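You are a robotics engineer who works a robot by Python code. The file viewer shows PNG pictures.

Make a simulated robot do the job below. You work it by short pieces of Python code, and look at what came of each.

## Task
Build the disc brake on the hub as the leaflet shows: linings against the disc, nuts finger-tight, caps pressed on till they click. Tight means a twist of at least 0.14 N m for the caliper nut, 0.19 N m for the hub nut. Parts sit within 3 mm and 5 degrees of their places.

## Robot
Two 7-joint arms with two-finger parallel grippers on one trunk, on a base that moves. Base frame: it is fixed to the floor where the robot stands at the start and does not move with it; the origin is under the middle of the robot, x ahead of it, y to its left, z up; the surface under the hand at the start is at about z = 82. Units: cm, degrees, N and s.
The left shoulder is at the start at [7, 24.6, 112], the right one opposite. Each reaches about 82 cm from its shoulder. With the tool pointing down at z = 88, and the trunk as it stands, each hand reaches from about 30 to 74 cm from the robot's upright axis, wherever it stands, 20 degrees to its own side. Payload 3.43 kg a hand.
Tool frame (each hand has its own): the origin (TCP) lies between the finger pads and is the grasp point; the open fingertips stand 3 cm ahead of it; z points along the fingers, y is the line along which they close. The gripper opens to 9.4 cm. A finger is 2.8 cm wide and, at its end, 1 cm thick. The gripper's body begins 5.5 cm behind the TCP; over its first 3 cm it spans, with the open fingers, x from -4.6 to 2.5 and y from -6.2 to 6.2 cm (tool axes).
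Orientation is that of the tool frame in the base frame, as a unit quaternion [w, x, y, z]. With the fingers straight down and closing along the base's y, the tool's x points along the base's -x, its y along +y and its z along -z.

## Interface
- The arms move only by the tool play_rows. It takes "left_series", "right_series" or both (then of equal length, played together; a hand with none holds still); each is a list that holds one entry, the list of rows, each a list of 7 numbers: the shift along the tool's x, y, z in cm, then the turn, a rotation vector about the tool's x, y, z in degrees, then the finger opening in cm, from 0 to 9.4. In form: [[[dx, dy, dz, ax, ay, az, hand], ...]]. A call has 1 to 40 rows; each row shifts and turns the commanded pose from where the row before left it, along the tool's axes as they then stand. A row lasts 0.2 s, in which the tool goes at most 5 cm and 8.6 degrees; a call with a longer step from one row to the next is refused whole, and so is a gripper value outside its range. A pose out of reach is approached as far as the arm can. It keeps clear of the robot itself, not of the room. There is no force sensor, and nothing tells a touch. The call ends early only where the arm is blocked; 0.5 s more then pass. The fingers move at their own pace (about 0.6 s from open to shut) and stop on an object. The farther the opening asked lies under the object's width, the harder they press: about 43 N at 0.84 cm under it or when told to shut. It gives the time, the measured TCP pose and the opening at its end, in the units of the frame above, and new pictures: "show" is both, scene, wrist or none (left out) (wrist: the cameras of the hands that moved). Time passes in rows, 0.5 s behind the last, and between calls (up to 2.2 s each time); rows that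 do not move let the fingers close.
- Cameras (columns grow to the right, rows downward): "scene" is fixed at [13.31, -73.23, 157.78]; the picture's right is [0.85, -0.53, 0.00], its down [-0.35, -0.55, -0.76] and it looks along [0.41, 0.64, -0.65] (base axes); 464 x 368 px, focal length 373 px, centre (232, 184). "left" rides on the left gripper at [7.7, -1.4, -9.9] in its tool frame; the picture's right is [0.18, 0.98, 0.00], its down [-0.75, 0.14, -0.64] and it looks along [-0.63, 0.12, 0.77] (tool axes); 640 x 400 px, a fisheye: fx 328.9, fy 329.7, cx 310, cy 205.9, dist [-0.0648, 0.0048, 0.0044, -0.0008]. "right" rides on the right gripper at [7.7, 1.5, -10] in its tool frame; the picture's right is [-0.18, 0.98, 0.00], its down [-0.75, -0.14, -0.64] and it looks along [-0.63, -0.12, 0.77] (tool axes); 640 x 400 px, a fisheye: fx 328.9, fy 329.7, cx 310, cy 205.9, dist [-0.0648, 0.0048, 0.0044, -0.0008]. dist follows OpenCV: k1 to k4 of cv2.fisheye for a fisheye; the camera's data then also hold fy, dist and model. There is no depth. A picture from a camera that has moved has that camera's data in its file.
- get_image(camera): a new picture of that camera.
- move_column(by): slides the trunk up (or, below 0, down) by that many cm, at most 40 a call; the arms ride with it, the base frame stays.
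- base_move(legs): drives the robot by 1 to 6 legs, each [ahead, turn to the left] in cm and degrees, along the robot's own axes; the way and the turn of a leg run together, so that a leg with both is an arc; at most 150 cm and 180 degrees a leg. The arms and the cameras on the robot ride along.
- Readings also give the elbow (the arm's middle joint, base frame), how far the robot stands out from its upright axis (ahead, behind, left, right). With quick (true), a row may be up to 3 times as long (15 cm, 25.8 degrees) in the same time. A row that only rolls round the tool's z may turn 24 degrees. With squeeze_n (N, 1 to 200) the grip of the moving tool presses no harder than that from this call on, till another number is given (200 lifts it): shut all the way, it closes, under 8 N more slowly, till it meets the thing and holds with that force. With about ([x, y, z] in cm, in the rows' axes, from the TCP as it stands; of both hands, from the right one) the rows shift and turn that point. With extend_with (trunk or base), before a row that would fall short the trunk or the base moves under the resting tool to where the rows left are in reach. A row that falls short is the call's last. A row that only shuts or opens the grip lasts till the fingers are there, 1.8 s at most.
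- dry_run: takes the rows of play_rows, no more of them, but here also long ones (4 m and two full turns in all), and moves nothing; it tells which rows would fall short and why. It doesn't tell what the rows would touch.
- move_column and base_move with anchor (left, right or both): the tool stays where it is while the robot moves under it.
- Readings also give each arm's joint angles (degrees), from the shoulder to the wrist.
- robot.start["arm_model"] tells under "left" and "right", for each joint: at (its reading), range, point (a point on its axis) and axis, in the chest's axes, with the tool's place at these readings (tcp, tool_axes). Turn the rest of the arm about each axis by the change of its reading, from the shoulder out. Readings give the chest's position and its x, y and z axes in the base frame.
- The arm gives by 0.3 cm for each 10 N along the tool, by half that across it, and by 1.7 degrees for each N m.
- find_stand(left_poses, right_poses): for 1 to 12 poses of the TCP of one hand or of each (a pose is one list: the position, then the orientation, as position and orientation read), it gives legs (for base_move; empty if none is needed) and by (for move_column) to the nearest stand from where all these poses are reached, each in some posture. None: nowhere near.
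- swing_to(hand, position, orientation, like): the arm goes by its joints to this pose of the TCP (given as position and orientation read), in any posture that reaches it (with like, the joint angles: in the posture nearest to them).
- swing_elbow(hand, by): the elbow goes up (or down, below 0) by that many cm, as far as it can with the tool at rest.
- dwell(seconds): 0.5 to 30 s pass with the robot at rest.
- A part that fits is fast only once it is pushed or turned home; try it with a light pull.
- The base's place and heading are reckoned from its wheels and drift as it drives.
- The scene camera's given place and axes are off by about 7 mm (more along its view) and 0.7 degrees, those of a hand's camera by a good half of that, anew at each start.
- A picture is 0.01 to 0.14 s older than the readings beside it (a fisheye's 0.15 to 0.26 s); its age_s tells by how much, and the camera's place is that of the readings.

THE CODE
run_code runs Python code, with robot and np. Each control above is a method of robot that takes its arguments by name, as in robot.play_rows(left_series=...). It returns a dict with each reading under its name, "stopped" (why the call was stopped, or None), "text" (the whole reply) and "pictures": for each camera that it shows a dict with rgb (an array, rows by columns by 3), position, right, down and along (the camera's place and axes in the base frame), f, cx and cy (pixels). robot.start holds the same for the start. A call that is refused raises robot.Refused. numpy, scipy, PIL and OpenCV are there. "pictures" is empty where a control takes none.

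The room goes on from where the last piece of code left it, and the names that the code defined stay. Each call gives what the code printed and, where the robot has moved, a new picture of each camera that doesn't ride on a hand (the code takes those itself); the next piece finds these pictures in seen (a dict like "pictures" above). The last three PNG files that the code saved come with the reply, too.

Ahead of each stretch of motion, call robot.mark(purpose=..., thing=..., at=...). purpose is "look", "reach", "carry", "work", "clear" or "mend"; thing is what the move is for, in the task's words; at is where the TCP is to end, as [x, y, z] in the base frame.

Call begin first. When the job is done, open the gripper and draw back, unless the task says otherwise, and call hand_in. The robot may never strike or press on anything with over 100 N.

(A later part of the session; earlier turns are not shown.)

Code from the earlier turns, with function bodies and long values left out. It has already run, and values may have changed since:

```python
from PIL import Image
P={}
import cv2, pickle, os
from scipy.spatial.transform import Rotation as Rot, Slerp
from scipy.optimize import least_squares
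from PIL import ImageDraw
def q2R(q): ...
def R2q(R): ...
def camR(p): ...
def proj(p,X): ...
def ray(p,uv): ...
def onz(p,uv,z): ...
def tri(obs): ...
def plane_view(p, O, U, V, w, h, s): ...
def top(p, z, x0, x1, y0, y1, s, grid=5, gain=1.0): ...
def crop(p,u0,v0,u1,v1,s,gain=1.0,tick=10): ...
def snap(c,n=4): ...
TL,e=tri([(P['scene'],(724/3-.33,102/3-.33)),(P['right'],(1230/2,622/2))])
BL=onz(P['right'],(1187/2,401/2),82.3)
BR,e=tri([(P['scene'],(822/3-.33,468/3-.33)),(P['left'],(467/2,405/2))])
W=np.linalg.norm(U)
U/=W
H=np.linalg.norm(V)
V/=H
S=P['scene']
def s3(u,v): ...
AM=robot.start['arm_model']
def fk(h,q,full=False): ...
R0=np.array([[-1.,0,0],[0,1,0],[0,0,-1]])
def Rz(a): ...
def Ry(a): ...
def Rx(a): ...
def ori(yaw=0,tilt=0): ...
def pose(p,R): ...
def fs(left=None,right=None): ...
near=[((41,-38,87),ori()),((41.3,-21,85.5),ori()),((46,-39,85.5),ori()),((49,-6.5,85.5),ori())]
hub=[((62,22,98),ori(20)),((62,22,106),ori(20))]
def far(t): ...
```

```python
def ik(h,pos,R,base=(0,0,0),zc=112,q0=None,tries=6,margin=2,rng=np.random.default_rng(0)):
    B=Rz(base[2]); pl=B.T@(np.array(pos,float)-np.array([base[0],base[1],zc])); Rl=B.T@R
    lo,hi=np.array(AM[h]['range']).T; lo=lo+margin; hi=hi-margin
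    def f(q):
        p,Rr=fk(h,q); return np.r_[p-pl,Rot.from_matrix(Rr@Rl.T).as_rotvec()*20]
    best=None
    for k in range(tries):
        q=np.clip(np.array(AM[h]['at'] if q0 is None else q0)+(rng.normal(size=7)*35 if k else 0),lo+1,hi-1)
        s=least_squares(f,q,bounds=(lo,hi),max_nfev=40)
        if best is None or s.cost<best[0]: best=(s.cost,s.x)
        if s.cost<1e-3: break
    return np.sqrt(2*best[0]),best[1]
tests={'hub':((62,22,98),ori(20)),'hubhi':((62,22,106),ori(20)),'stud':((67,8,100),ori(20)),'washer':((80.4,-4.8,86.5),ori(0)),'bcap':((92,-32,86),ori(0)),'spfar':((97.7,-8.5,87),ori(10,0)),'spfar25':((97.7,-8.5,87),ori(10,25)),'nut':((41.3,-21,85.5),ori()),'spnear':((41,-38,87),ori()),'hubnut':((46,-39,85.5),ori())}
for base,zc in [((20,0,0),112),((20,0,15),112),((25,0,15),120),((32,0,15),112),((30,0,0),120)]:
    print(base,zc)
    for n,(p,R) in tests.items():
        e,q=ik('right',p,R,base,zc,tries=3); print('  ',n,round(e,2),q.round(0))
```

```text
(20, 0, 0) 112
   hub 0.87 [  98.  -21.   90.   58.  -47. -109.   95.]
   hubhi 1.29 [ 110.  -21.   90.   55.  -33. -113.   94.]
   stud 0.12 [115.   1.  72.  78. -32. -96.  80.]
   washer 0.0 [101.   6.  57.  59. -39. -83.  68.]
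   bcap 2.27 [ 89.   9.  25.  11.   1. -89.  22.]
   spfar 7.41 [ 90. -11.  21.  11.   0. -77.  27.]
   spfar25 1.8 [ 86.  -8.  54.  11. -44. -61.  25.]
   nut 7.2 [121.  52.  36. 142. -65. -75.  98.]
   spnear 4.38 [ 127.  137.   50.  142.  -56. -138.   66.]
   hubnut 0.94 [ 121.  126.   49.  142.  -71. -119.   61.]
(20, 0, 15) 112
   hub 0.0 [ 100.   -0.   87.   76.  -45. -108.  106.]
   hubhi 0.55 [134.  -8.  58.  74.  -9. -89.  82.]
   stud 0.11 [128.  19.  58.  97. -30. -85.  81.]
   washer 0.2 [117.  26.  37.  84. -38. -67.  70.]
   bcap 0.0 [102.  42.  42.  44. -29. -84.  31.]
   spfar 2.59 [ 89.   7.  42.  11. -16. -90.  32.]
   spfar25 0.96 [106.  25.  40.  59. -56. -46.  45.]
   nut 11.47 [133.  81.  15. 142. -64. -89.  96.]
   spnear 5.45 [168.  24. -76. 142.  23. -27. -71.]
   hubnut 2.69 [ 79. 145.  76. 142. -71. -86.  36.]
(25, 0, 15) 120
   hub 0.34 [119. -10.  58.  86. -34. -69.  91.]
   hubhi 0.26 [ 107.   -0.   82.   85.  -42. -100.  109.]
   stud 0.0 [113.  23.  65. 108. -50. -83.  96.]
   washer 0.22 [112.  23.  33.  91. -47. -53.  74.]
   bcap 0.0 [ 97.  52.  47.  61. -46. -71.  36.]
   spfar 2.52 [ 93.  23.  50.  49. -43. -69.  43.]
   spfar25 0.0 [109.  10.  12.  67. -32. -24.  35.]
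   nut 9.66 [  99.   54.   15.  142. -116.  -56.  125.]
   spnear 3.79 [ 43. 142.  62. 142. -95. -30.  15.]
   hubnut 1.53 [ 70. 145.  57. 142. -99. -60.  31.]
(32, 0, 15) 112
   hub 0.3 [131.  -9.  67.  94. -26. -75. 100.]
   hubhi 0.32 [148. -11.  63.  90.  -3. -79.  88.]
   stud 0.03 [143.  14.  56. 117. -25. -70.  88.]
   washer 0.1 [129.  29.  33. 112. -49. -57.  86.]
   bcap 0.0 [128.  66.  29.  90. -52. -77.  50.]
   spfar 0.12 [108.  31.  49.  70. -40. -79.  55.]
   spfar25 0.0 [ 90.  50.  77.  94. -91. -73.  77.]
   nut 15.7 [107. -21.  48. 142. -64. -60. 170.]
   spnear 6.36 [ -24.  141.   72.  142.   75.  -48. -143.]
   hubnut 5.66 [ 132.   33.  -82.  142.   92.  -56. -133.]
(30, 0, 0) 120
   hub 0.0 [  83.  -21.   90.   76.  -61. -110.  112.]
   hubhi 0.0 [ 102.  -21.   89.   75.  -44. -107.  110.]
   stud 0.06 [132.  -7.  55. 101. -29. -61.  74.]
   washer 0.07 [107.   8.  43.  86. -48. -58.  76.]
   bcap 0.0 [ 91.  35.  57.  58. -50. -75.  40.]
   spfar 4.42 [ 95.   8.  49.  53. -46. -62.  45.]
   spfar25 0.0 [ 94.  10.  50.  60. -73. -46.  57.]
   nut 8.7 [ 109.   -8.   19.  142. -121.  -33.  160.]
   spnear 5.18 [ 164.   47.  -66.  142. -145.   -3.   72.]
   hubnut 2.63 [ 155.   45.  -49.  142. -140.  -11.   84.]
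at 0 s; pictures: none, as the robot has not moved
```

```python
import time
def _rod(a,t):
    K=np.array([[0,-a[2],a[1]],[a[2],0,-a[0]],[-a[1],a[0],0]]); return np.eye(3)+np.sin(t)[:,None,None]*K+(1-np.cos(t))[:,None,None]*(K@K)
def fkb(h,Q):
    m=AM[h]; n=len(Q); R=np.tile(np.eye(3),(n,1,1)); t=np.zeros((n,3)); ax=[];pt=[]
    for i in range(7):
        a=np.array(m['axis'][i]); a=a/np.linalg.norm(a); p=np.array(m['point'][i])
        ax.append(R@a); pt.append(R@p+t)
        Ri=_rod(a,np.radians(Q[:,i]-m['at'][i])); ti=p-Ri@p
        t=t+np.einsum('nij,nj->ni',R,ti); R=R@Ri
    return R@np.array(m['tcp'])+t, R@np.array(m['tool_axes']).T, np.stack(ax,1), np.stack(pt,1)
def ikb(h,pos,R,base=(0,0,0),zc=112,n=24,margin=3,q0=None,seed=0):
    rng=np.random.default_rng(seed)
    B=Rz(base[2]); pl=B.T@(np.array(pos,float)-np.array([base[0],base[1],zc])); Rl=B.T@R
    lo,hi=np.array(AM[h]['range']).T; lo=lo+margin; hi=hi-margin
    Q=np.array([70,40,30,90,-40,-80,60])+rng.normal(size=(n,7))*[50,30,40,25,40,25,50] if q0 is None else np.array(q0)+rng.normal(size=(n,7))*5
    Q=np.clip(Q,lo,hi)
    for it in range(60):
        p,Rr,ax,pt=fkb(h,Q)
        e=np.c_[pl-p,Rot.from_matrix(Rl@Rr.transpose(0,2,1)).as_rotvec()*20]
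        J=np.concatenate([np.cross(ax,p[:,None]-pt),ax*20],2).transpose(0,2,1)
        g=np.einsum('nij,ni->nj',J,e); blk=((Q<=lo+1e-6)&(g<0))|((Q>=hi-1e-6)&(g>0)); J=J*(~blk)[:,None,:]
        dq=np.einsum('nij,ni->nj',J,np.linalg.solve(J@J.transpose(0,2,1)+np.eye(6)*4,e[...,None])[...,0])
        dq=np.degrees(dq); dq/=np.maximum(1,np.abs(dq).max(1)/20)[:,None]; Q=np.clip(Q+dq,lo,hi)
    err=np.linalg.norm(e,axis=1); return err,Q
tests={'hub':((62,22,98),ori(20)),'hubhi':((62,22,106),ori(20)),'stud':((56.5,8,100),ori(20)),'washer':((80.4,-4.8,86.5),ori(0)),'bcap':((92,-32,86),ori(0,0)),'bcap20':((92,-32,86),ori(0,20)),'pad':((82,-34,85),ori(0,0)),'spfar25':((97.7,-8.5,87),ori(10,25)),'blue25':((94,-39,85.5),ori(-10,25)),'nut':((41.3,-21,85.5),ori()),'pist':((48,-22,86),ori()),'spnear':((41,-38,87),ori()),'hubnut':((46,-39,85.5),ori())}
t0=time.time()
for base in [(22,0,0),(25,0,0),(22,0,10),(22,5,0),(25,3,5),(22,0,25),(22,0,-10)]:
    out=[]
    for n,(p,R) in tests.items():
        out.append(n+':'+''.join('Y' if ikb('right',p,R,base,zc,n=12)[0].min()<.1 else '-' for zc in (108,117,126)))
    print(base,' '.join(out))
print(time.time()-t0)
```

```text
(22, 0, 0) hub:--- hubhi:--- stud:YYY washer:YYY bcap:--- bcap20:YYY pad:YYY spfar25:Y-- blue25:YY- nut:--- pist:--Y spnear:--Y hubnut:--Y
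(25, 0, 0) hub:--- hubhi:--- stud:YYY washer:YYY bcap:YY- bcap20:YYY pad:YYY spfar25:YY- blue25:YYY nut:--- pist:--- spnear:--- hubnut:--Y
(22, 0, 10) hub:YYY hubhi:YYY stud:YYY washer:YYY bcap:YY- bcap20:YYY pad:YYY spfar25:YYY blue25:YYY nut:--- pist:--- spnear:--- hubnut:--Y
(22, 5, 0) hub:YYY hubhi:YYY stud:YYY washer:YYY bcap:--- bcap20:YYY pad:YYY spfar25:Y-- blue25:YY- nut:--- pist:--Y spnear:--Y hubnut:-YY
(25, 3, 5) hub:YYY hubhi:YYY stud:YYY washer:YYY bcap:YYY bcap20:YYY pad:YYY spfar25:YYY blue25:YYY nut:--- pist:--- spnear:--Y hubnut:--Y
(22, 0, 25) hub:YYY hubhi:YYY stud:YYY washer:YYY bcap:YYY bcap20:YYY pad:YYY spfar25:YYY blue25:YYY nut:--- pist:--- spnear:--Y hubnut:--Y
(22, 0, -10) hub:--- hubhi:--- stud:YYY washer:YY- bcap:--- bcap20:YY- pad:YYY spfar25:--- blue25:--- nut:--Y pist:--Y spnear:--Y hubnut:-YY
6.928489923477173
at 0 s; pictures: none, as the robot has not moved
```

```python
ST=dict(robot.start); LOG=[]
def upd(r):
    for k,v in r.items():
        if k not in('pictures',): ST[k]=v
    return r
def cur(h): return np.array(ST[h+'_position'],float),q2R(ST[h+'_orientation'])
def ypt(R):
    M=R@R0.T; a=Rot.from_matrix(M).as_euler('ZYX',degrees=True); return np.array([a[0],-a[1],a[2]])
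def state(hs=('left','right')):
    for h in hs:
        p,R=cur(h); print(h,p,'yaw,tilt,roll',ypt(R),'gap',ST[h+'_finger_gap'],'q',ST[h+'_joint angles'],'elb',ST[h+'_elbow'])
    print('base',ST['robot x, y, heading'],'chest',ST['chest position'],'t',ST['clock'],'stopped',ST['stopped'])
GRIP={'left':9.4,'right':9.4}
def mkrows(h,wps,v=4.0,w=7.5,blend=3.0,start=None,acc=3,vend=None):
    # wps: list of (pos,R,grip); None keeps. Smooth path through them, corners rounded by about `blend` cm
    p,R=cur(h) if start is None else start; g=GRIP[h]
    Ps=[p];Rs=[R];Gs=[g]
    for wp in wps:
        Ps.append(Ps[-1] if wp[0] is None else np.array(wp[0],float)); Rs.append(Rs[-1] if wp[1] is None else wp[1]); Gs.append(Gs[-1] if len(wp)<3 or wp[2] is None else wp[2])
    dp=[];dr=[];dg=[]
    for i in range(len(wps)):
        rv=Rot.from_matrix(Rs[i].T@Rs[i+1]).as_rotvec(); vv=wps[i][3] if len(wps[i])>3 else v
        L=max(np.linalg.norm(Ps[i+1]-Ps[i])/vv,np.degrees(np.linalg.norm(rv))/w,0.05); n=max(2,int(L*40))
        for s in np.arange(n)/n:
            dp.append(Ps[i]+(Ps[i+1]-Ps[i])*s); dr.append(Rs[i]@Rot.from_rotvec(rv*s).as_matrix()); dg.append(Gs[i]+(Gs[i+1]-Gs[i])*s)
    k=int(40*acc)
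    dp=[dp[0]]*k+dp+[Ps[-1]]*(k+1); dr=[dr[0]]*k+dr+[Rs[-1]]*(k+1); dg=[dg[0]]*k+dg+[Gs[-1]]*(k+1)
    from scipy.ndimage import uniform_filter1d as uf
    kk=k|1
    dp=uf(np.array(dp),kk,axis=0,mode='nearest'); dr=uf(np.array(dr),kk,axis=0,mode='nearest'); dg=uf(np.array(dg,float),kk,mode='nearest')
    a=max(0,k//2-1); b=len(dp)-1-a; n=max(1,int(np.ceil((b-a)/40)))
    idx=np.linspace(a,b,n+1).round().astype(int)[1:]
    rows=[];tr=[]
    for j,i in enumerate(idx):
        U_,_,V_=np.linalg.svd(dr[i]); Rn=U_@V_; pn=dp[i]; gn=dg[i]
        if j==n-1: pn,Rn,gn=Ps[-1],Rs[-1],Gs[-1]
        rows.append([float(x) for x in np.r_[R.T@(pn-p),np.degrees(Rot.from_matrix(R.T@Rn).as_rotvec()),np.clip(gn,0,9.4)]]); p,R=pn,Rn; tr.append(pn)
    return rows
def pad(rows,n): return rows+[[0,0,0,0,0,0,rows[-1][6]]]*(n-len(rows))
def _kw(left,right):
    n=max(len(left or []),len(right or [])); kw={}
    if left: kw['left_series']=[pad(left,n)]
    if right: kw['right_series']=[pad(right,n)]
    return kw
def dry(left=None,right=None):
    r=robot.dry_run(**_kw(left,right)); print('DRY',r['text']); return r
def play(left=None,right=None,**k):
    r=upd(robot.play_rows(**_kw(left,right),**k))
    if left: GRIP['left']=left[-1][6]
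    if right: GRIP['right']=right[-1][6]
    if r['stopped']: print('STOPPED:',r['stopped'],'|',r['text'][:300])
    return r
def go(h,wps,v=4.0,w=7.5,acc=2,**k): return play(**{h:mkrows(h,wps,v=v,w=w,acc=acc)},**k)
V_={}
def shot(name,c,n=6):
    p=snap(c,n); p['cam']=c; p['base']=list(ST['robot x, y, heading'])
    if c!='scene': p['tp'],p['tR']=cur(c); p['gap']=ST[c+'_finger_gap']; p['q']=ST[c+'_joint angles']
    V_[name]=p; pickle.dump(V_,open('views.pkl','wb')); return p
for c in ['left','right','scene']: shot(c[0]+'0',c,8)
dx,dy=22.5,5.8; th=2*np.arctan2(dy,dx); Rr=dx/2/np.sin(th); L=Rr*th; print(np.degrees(th),L)
robot.mark(purpose='reach',thing='washer',at=[80.4,-4.8,86.5])
r=upd(robot.base_move(legs=[[float(L),float(np.degrees(th))],[float(L),float(-np.degrees(th))]])); print(r['text'])
for c in ['left','right','scene']: shot(c[0]+'1',c,8)
crop(V_['l1'],0,0,640,400,2,tick=50).save('a.png'); crop(V_['r1'],0,0,640,400,2,tick=50).save('b.png')
```

```text
28.90977987743647 11.741929027871537
clock: 3.7
left_position: [68.0, 20.69, 120.91]
left_orientation: [0.0, 0.0, 1.0, -0.001]
left_finger_gap: 9.42
left_joint angles: [161.7, 22.4, 40.4, 90.0, 6.5, -109.1, 71.9]
left_elbow: [40.45, 39.76, 137.16]
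right_position: [60.23, -13.71, 117.12]
right_orientation: [-0.001, 0.0, 1.0, 0.001]
right_finger_gap: 9.39
right_joint angles: [169.7, 41.9, 42.2, 113.4, -2.4, -108.8, 81.3]
right_elbow: [35.74, -36.86, 134.18]
trunk travel left (down, up): [-70.0, 14.0]
robot x, y, heading: [22.24, 5.94, 0.0]
stands out: [51.1, 27.2, 41.6, 50.4]
chest position: [22.52, 5.7, 112.03]
chest axes: [[1.0, -0.0008, -0.0007], [0.0008, 1.0, 0.0006], [0.0007, -0.0006, 1.0]]
at 4 s; pictures: scene, a.png, b.png
```

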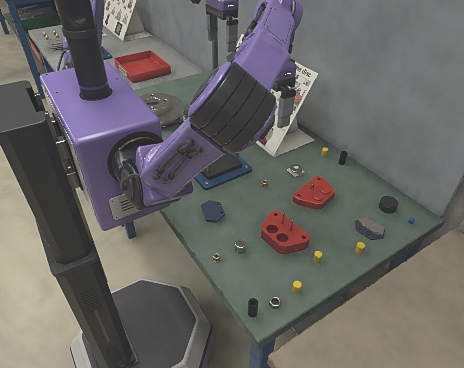

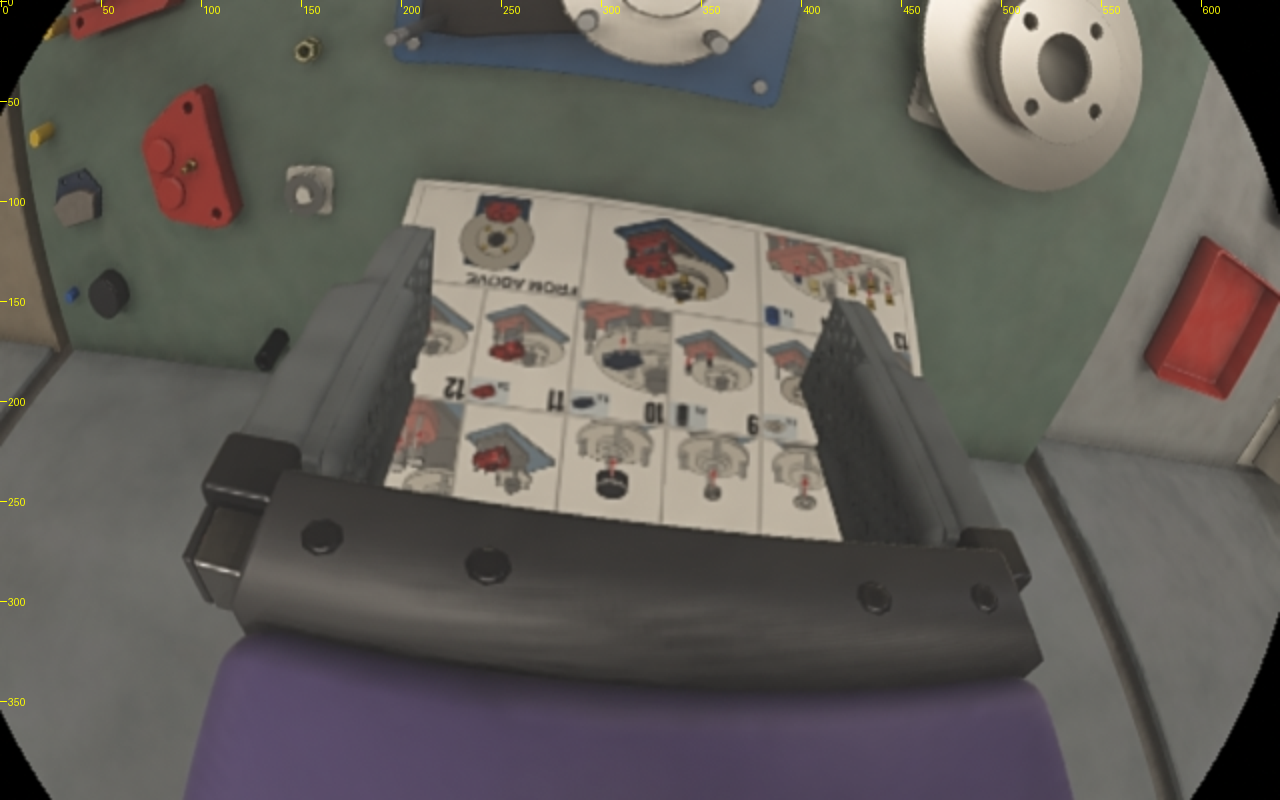

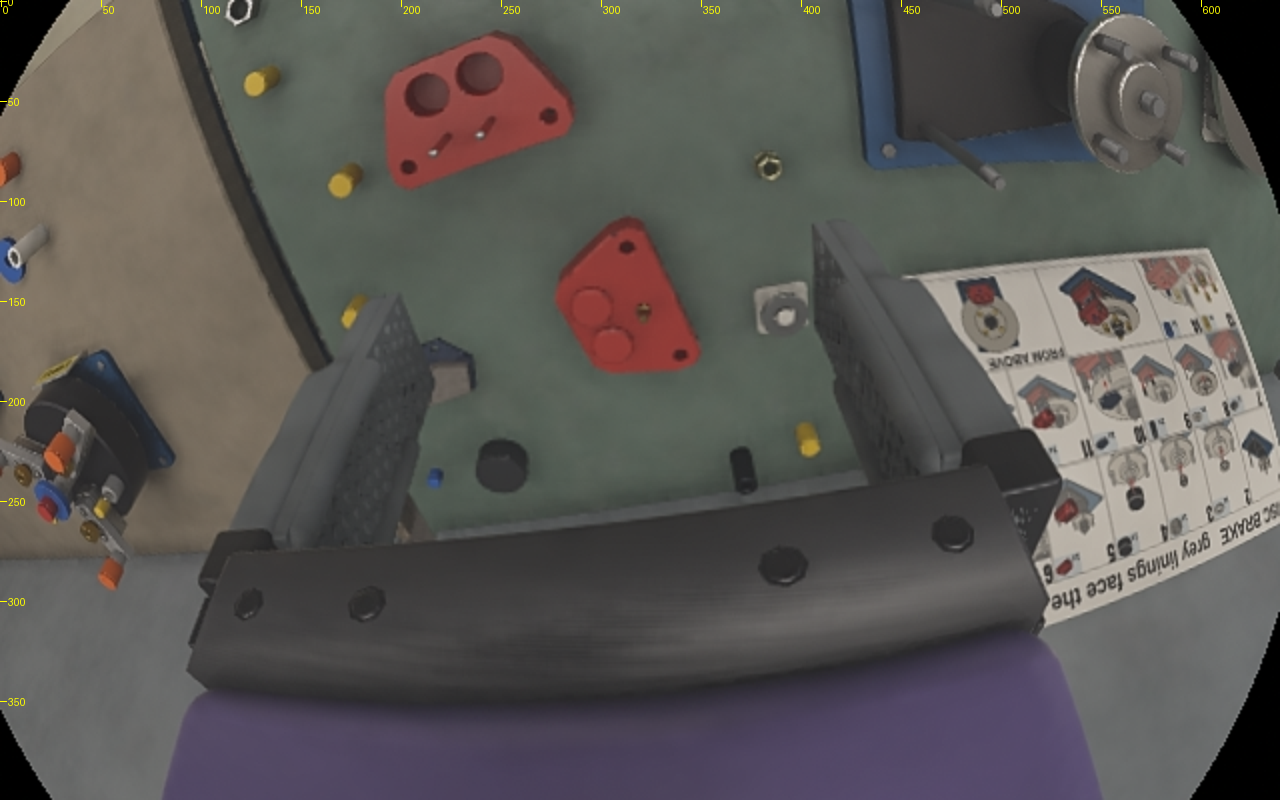

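```python
l1=V_['l1'];r1=V_['r1']
BL,e=tri([(l1,(905/2,258/2)),(r1,(1209/2,249/2))]);print(BL,e)
BR=onz(l1,(417/2,180/2),BL[2]);print(BR)
U=BR-BL; W=np.linalg.norm(U); U/=W; n=np.cross(U,[0,0,1]); V=np.array([-0.574*np.cos(0.02),-0.574*0.02,-0.819]); V-=U*(U@V); V/=np.linalg.norm(V); TL=BL-V*30.5
Image.fromarray(plane_view(l1,TL-U-V,U,V,W+2,32.5,32)).save('a.png')
Image.fromarray(plane_view(r1,TL-U-V,U,V,W+2,32.5,32)).save('b.png')
```

```text
[78.86 48.47 81.47] [0.87305260597026, 0.6967848868670948]
[79.93  6.07 81.47]
at 4 s; pictures: a.png, b.png
```

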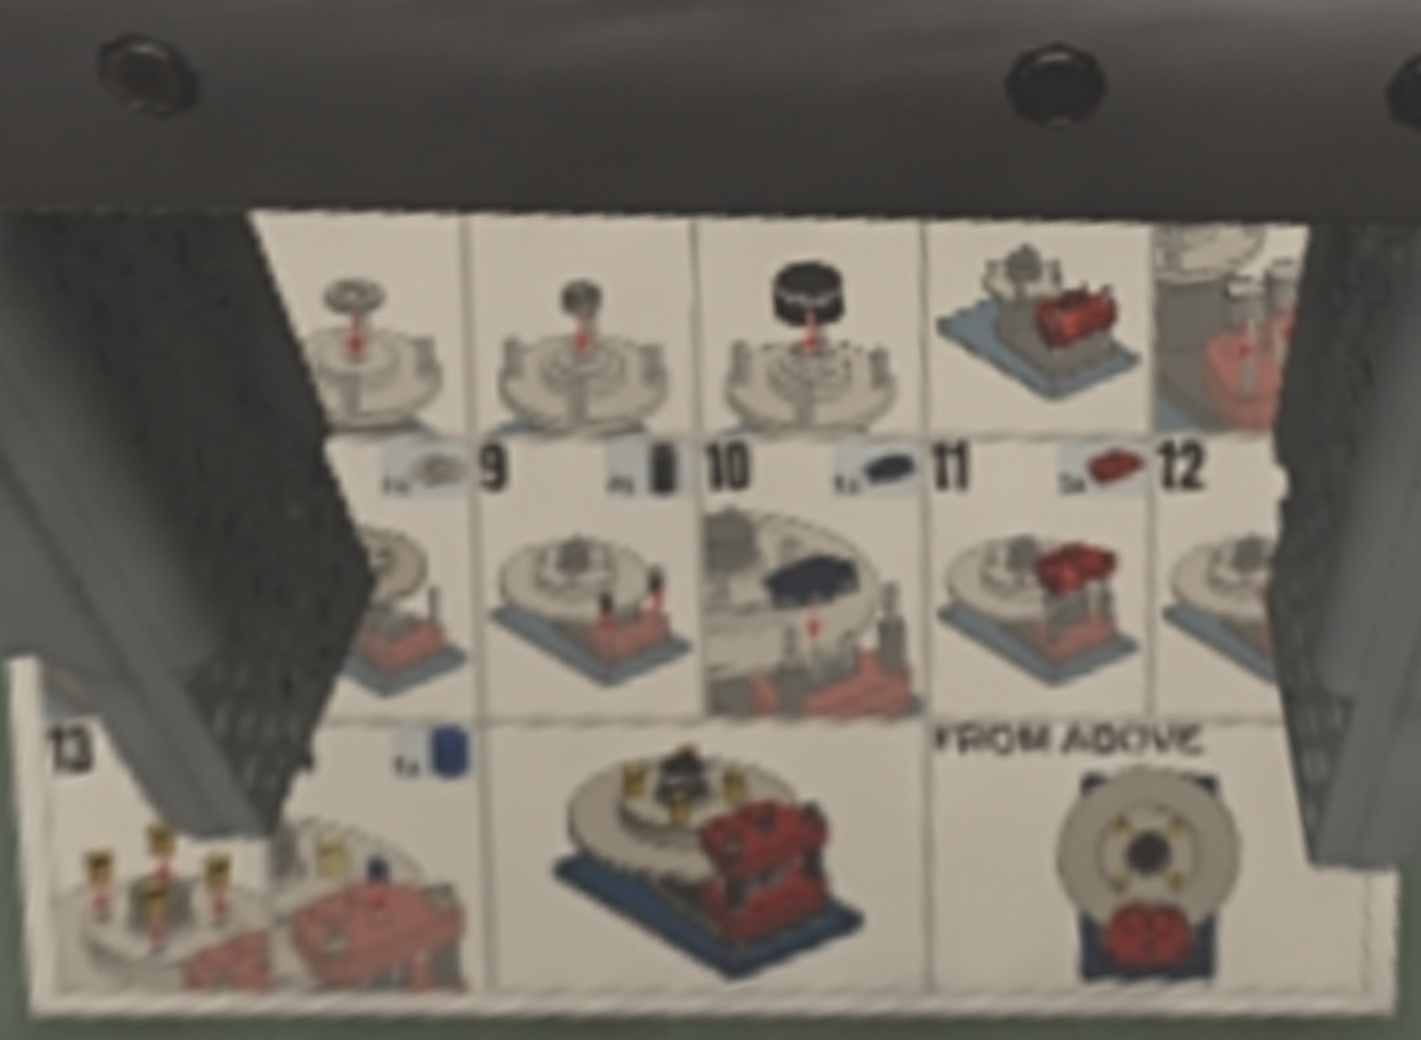

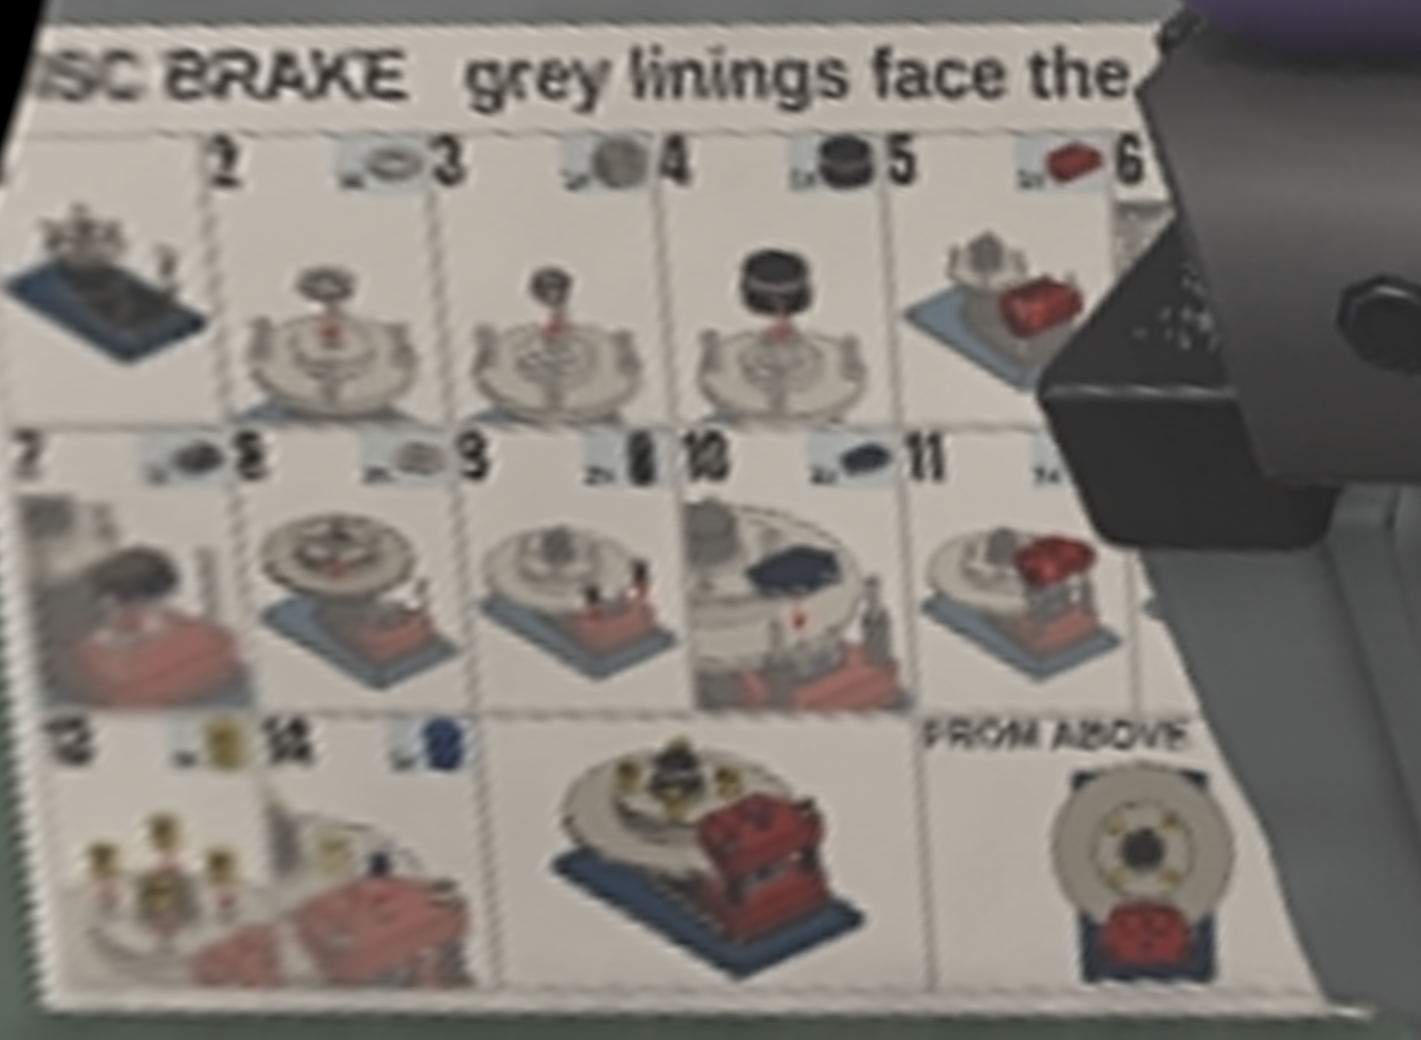

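```python
from scipy.ndimage import gaussian_filter as gf
def hp(p,z,x0,x1,y0,y1,s):
    g=plane_view(p,[x1,y1,z],[0,-1,0],[-1,0,0],y1-y0,x1-x0,s).astype(float).mean(2); g=np.log(g+5)
    return gf(g,.15*s)-gf(g,1.5*s)
ims=[np.clip(128+hp(V_[n],82,40,100,-45,15,10)*2500,0,255).astype(np.uint8) for n in ['l0','r0','l1','r1']]
Image.fromarray(np.vstack([np.hstack(ims[:2]),np.hstack(ims[2:])])).save('a.png')
crop(V_['l0'],210,50,420,205,7,gain=1.3).save('b.png')
crop(V_['r1'],420,0,620,110,7,gain=1.3).save('c.png')
```

```text
at 4 s; pictures: a.png, b.png, c.png
```

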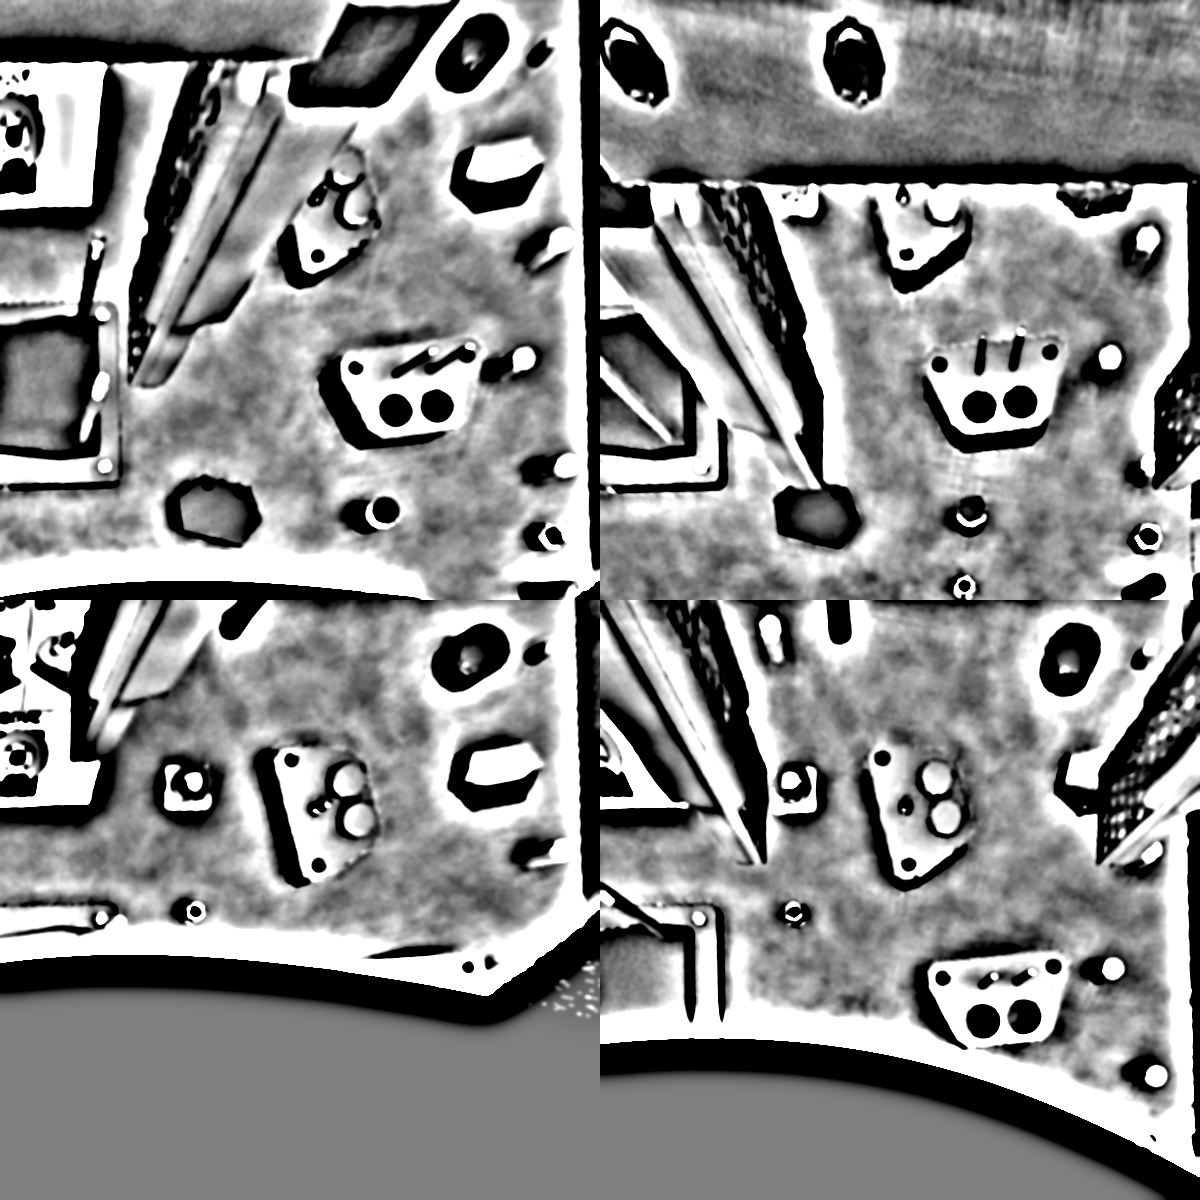

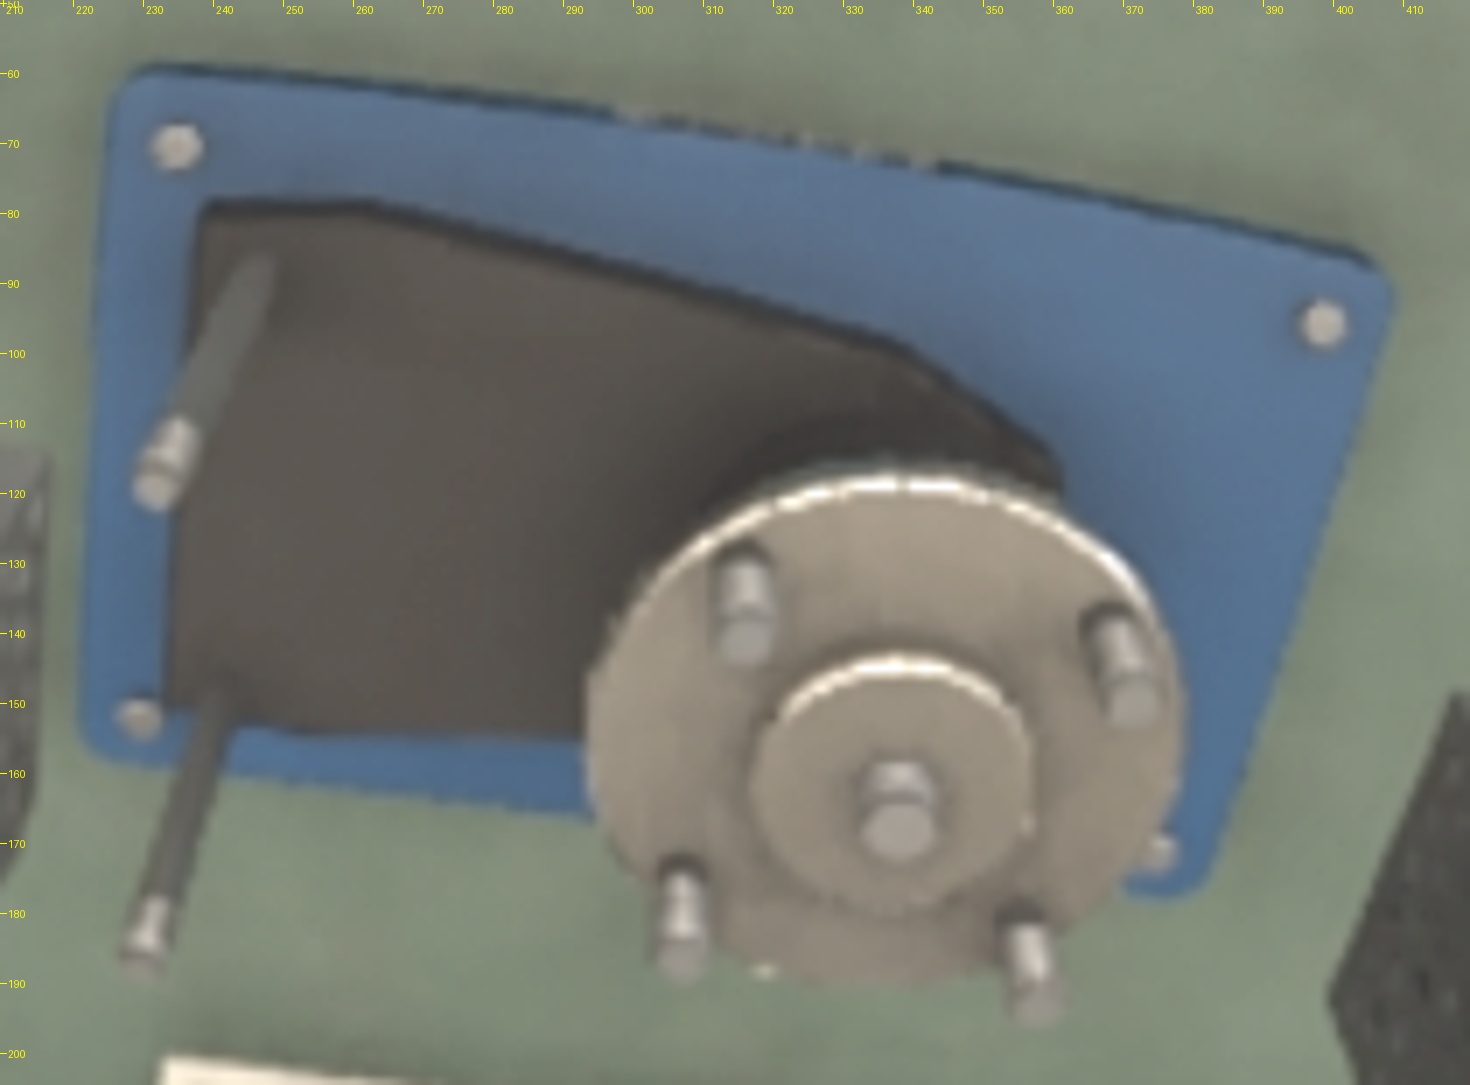

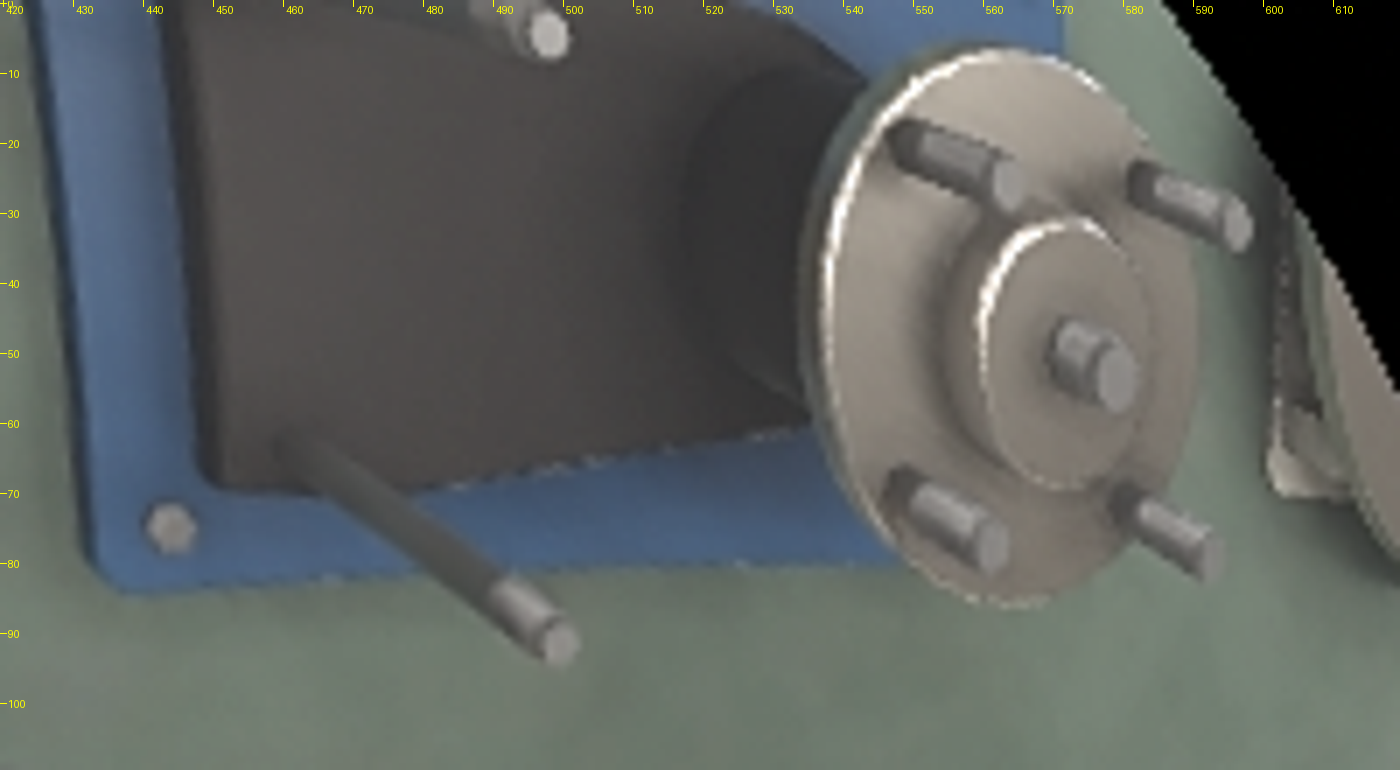

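```python
def toolcam(p):
    q=dict(p); R=p['tR']; q['position']=R.T@(p['position']-p['tp'])
    for k in('right','down','along'): q[k]=R.T@p[k]
    return q
for n in ['l0','l1','r0','r1']:
    q=toolcam(V_[n]); print(n,q['position'],q['right'].round(4),q['down'].round(4),q['along'].round(4))
def fview(p,y,s=60,gain=2.2):
    q=toolcam(p); im=plane_view(q,[-3,y,-6],[1,0,0],[0,0,1],6,10,s); im=Image.fromarray(np.clip(im*gain,0,255).astype(np.uint8)); d=ImageDraw.Draw(im,'RGBA')
    for x in range(-3,4): d.line([((x+3)*s,0),((x+3)*s,im.height)],fill=(255,255,0,70)); d.text(((x+3)*s+2,2),str(x),fill='yellow')
    for z in range(-6,5): d.line([(0,(z+6)*s),(im.width,(z+6)*s)],fill=(255,255,0,70)); d.text((2,(z+6)*s),str(z),fill='yellow')
    return np.array(im)
Image.fromarray(np.hstack([fview(V_['r1'],-4.7),fview(V_['r1'],4.7),fview(V_['l1'],-4.7),fview(V_['l1'],4.7)])).save('a.png')
l0=V_['l0'];r0=V_['r0']
def c7(u0,v0,s): return lambda x,y:(u0+x/s-.5,v0+y/s-.5)
a=c7(210,50,7); b=c7(420,0,7)
for n,ua,ub in [('spindle',(899,829),(1117,377)),('ws near right',(746,639),(1009,188)),('ws near left',(1134,701),(1238,226)),('ws far right',(683,961),(992,549)),('ws far left',(1037,1004),(1210,558)),('cs near',(157,491),(549,35)),('cs far',(143,959),(560,643)),('cs far base',(224,690),(295,440)),('bolt',(139,719),(171,528)),('spigot',(891,785),(1068,358)),('flange',(885,735),(1012,328))]:
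    print(n,*tri([(l0,a(*ua)),(r1,b(*ub))]))
crop(V_['r1'],360,125,420,185,10,gain=1.2).save('b.png')
crop(V_['l1'],125,65,185,125,10,gain=1.2).save('c.png')
```

```text
l0 [  7.81  -1.49 -10.  ] [ 0.18  0.98 -0.  ] [-0.75  0.14 -0.64] [-0.63  0.12  0.77]
l1 [ 7.65 -1.55 -9.91] [ 0.18  0.98 -0.  ] [-0.75  0.14 -0.64] [-0.63  0.12  0.77]
r0 [ 7.91  1.54 -9.93] [-0.18  0.98  0.  ] [-0.75 -0.14 -0.64] [-0.63 -0.12  0.77]
r1 [ 7.99  1.33 -9.98] [-0.18  0.98 -0.  ] [-0.75 -0.14 -0.64] [-0.63 -0.12  0.77]
spindle [60.22 21.34 94.94] [0.47188973946170515, 0.4818814585761944]
ws near right [56.78 17.76 95.08] [0.03407091215440648, 0.03533844686627416]
ws near left [56.58 24.89 95.09] [0.2810383888219038, 0.2744191717831182]
ws far right [63.94 17.92 95.03] [0.46032022941995154, 0.49235019840716415]
ws far left [63.76 25.04 94.93] [0.2602355198538447, 0.2627721407179961]
cs near [55.3   7.12 95.37] [0.9465837457264811, 1.1094041249429198]
cs far [65.8   7.39 95.1 ] [0.08757090797951768, 0.10534300448913267]
cs far base [65.59  7.13 84.53] [1.2960066574465037, 1.5184995766321807]
bolt [67.97  4.84 82.72] [0.5954290250923558, 0.7078272313668844]
spigot [60.31 21.33 93.36] [0.05211297649095662, 0.05346126217292633]
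flange [60.28 21.32 91.52] [0.1215249814733132, 0.12519675867734048]
at 4 s; pictures: a.png, b.png, c.png
```

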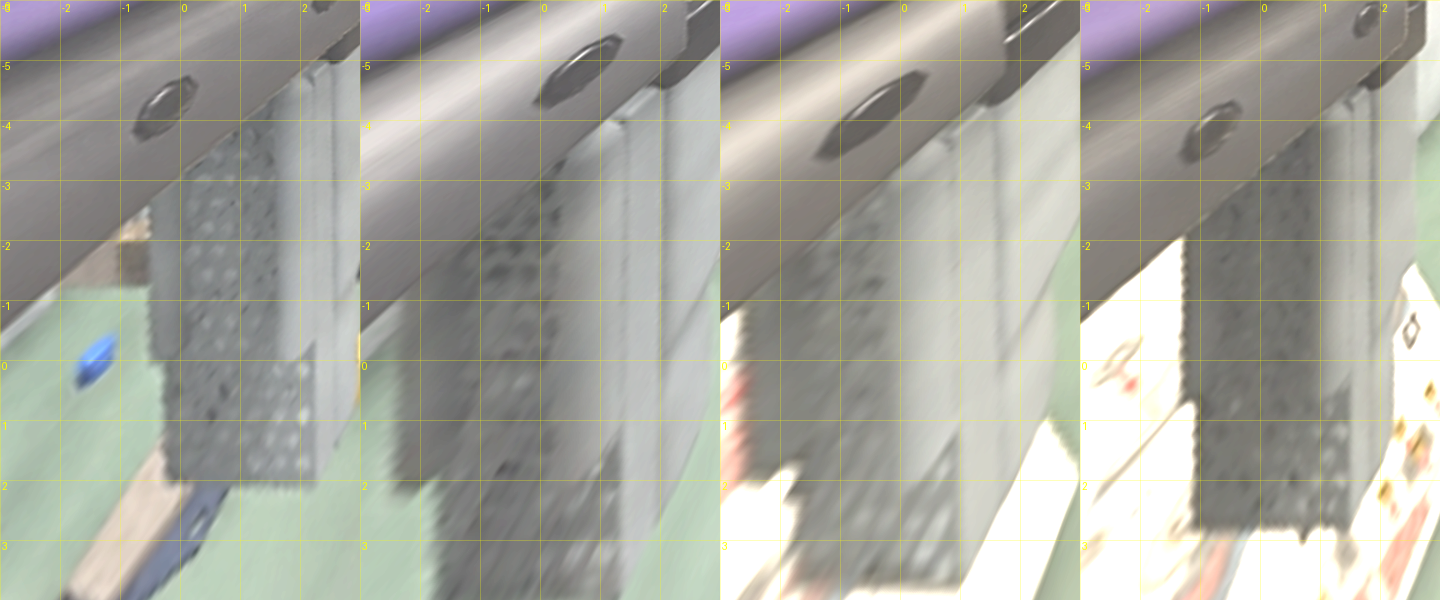

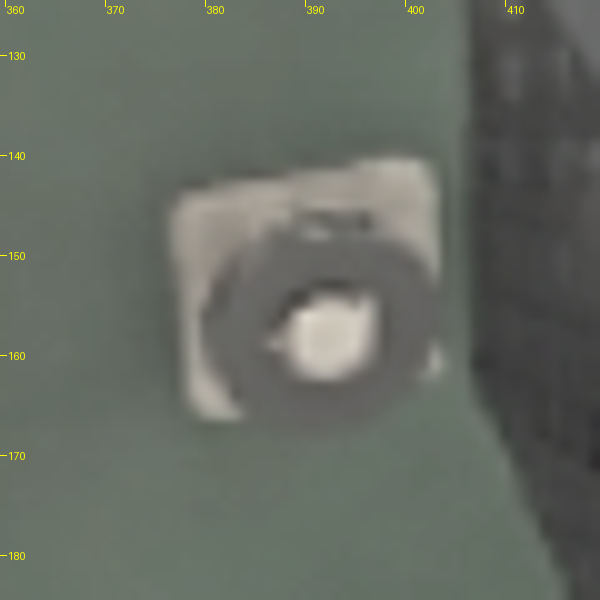

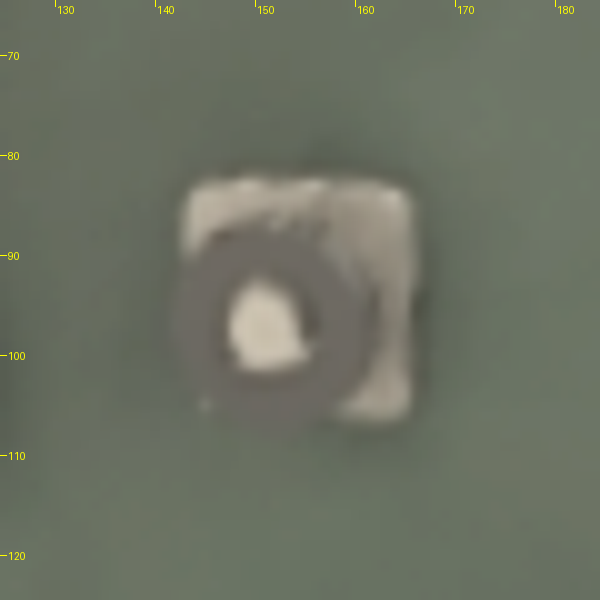

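```python
def hcat(ims,name):
    H=max(i.height for i in ims); o=Image.new('RGB',(sum(i.width for i in ims),H)); x=0
    for i in ims: o.paste(i,(x,0)); x+=i.width
    o.save(name); return o
hcat([crop(V_['r0'],150,135,235,245,8,gain=1.8),crop(V_['r0'],390,100,475,210,8,gain=1.8)],'a.png')
hcat([crop(V_['r1'],150,135,235,245,8,gain=1.8),crop(V_['r1'],390,100,475,210,8,gain=1.8)],'b.png')
hcat([crop(V_['l0'],150,100,235,210,8,gain=1.8),crop(V_['l0'],390,135,475,245,8,gain=1.8)],'c.png')
```

```text
at 4 s; pictures: a.png, b.png, c.png
```

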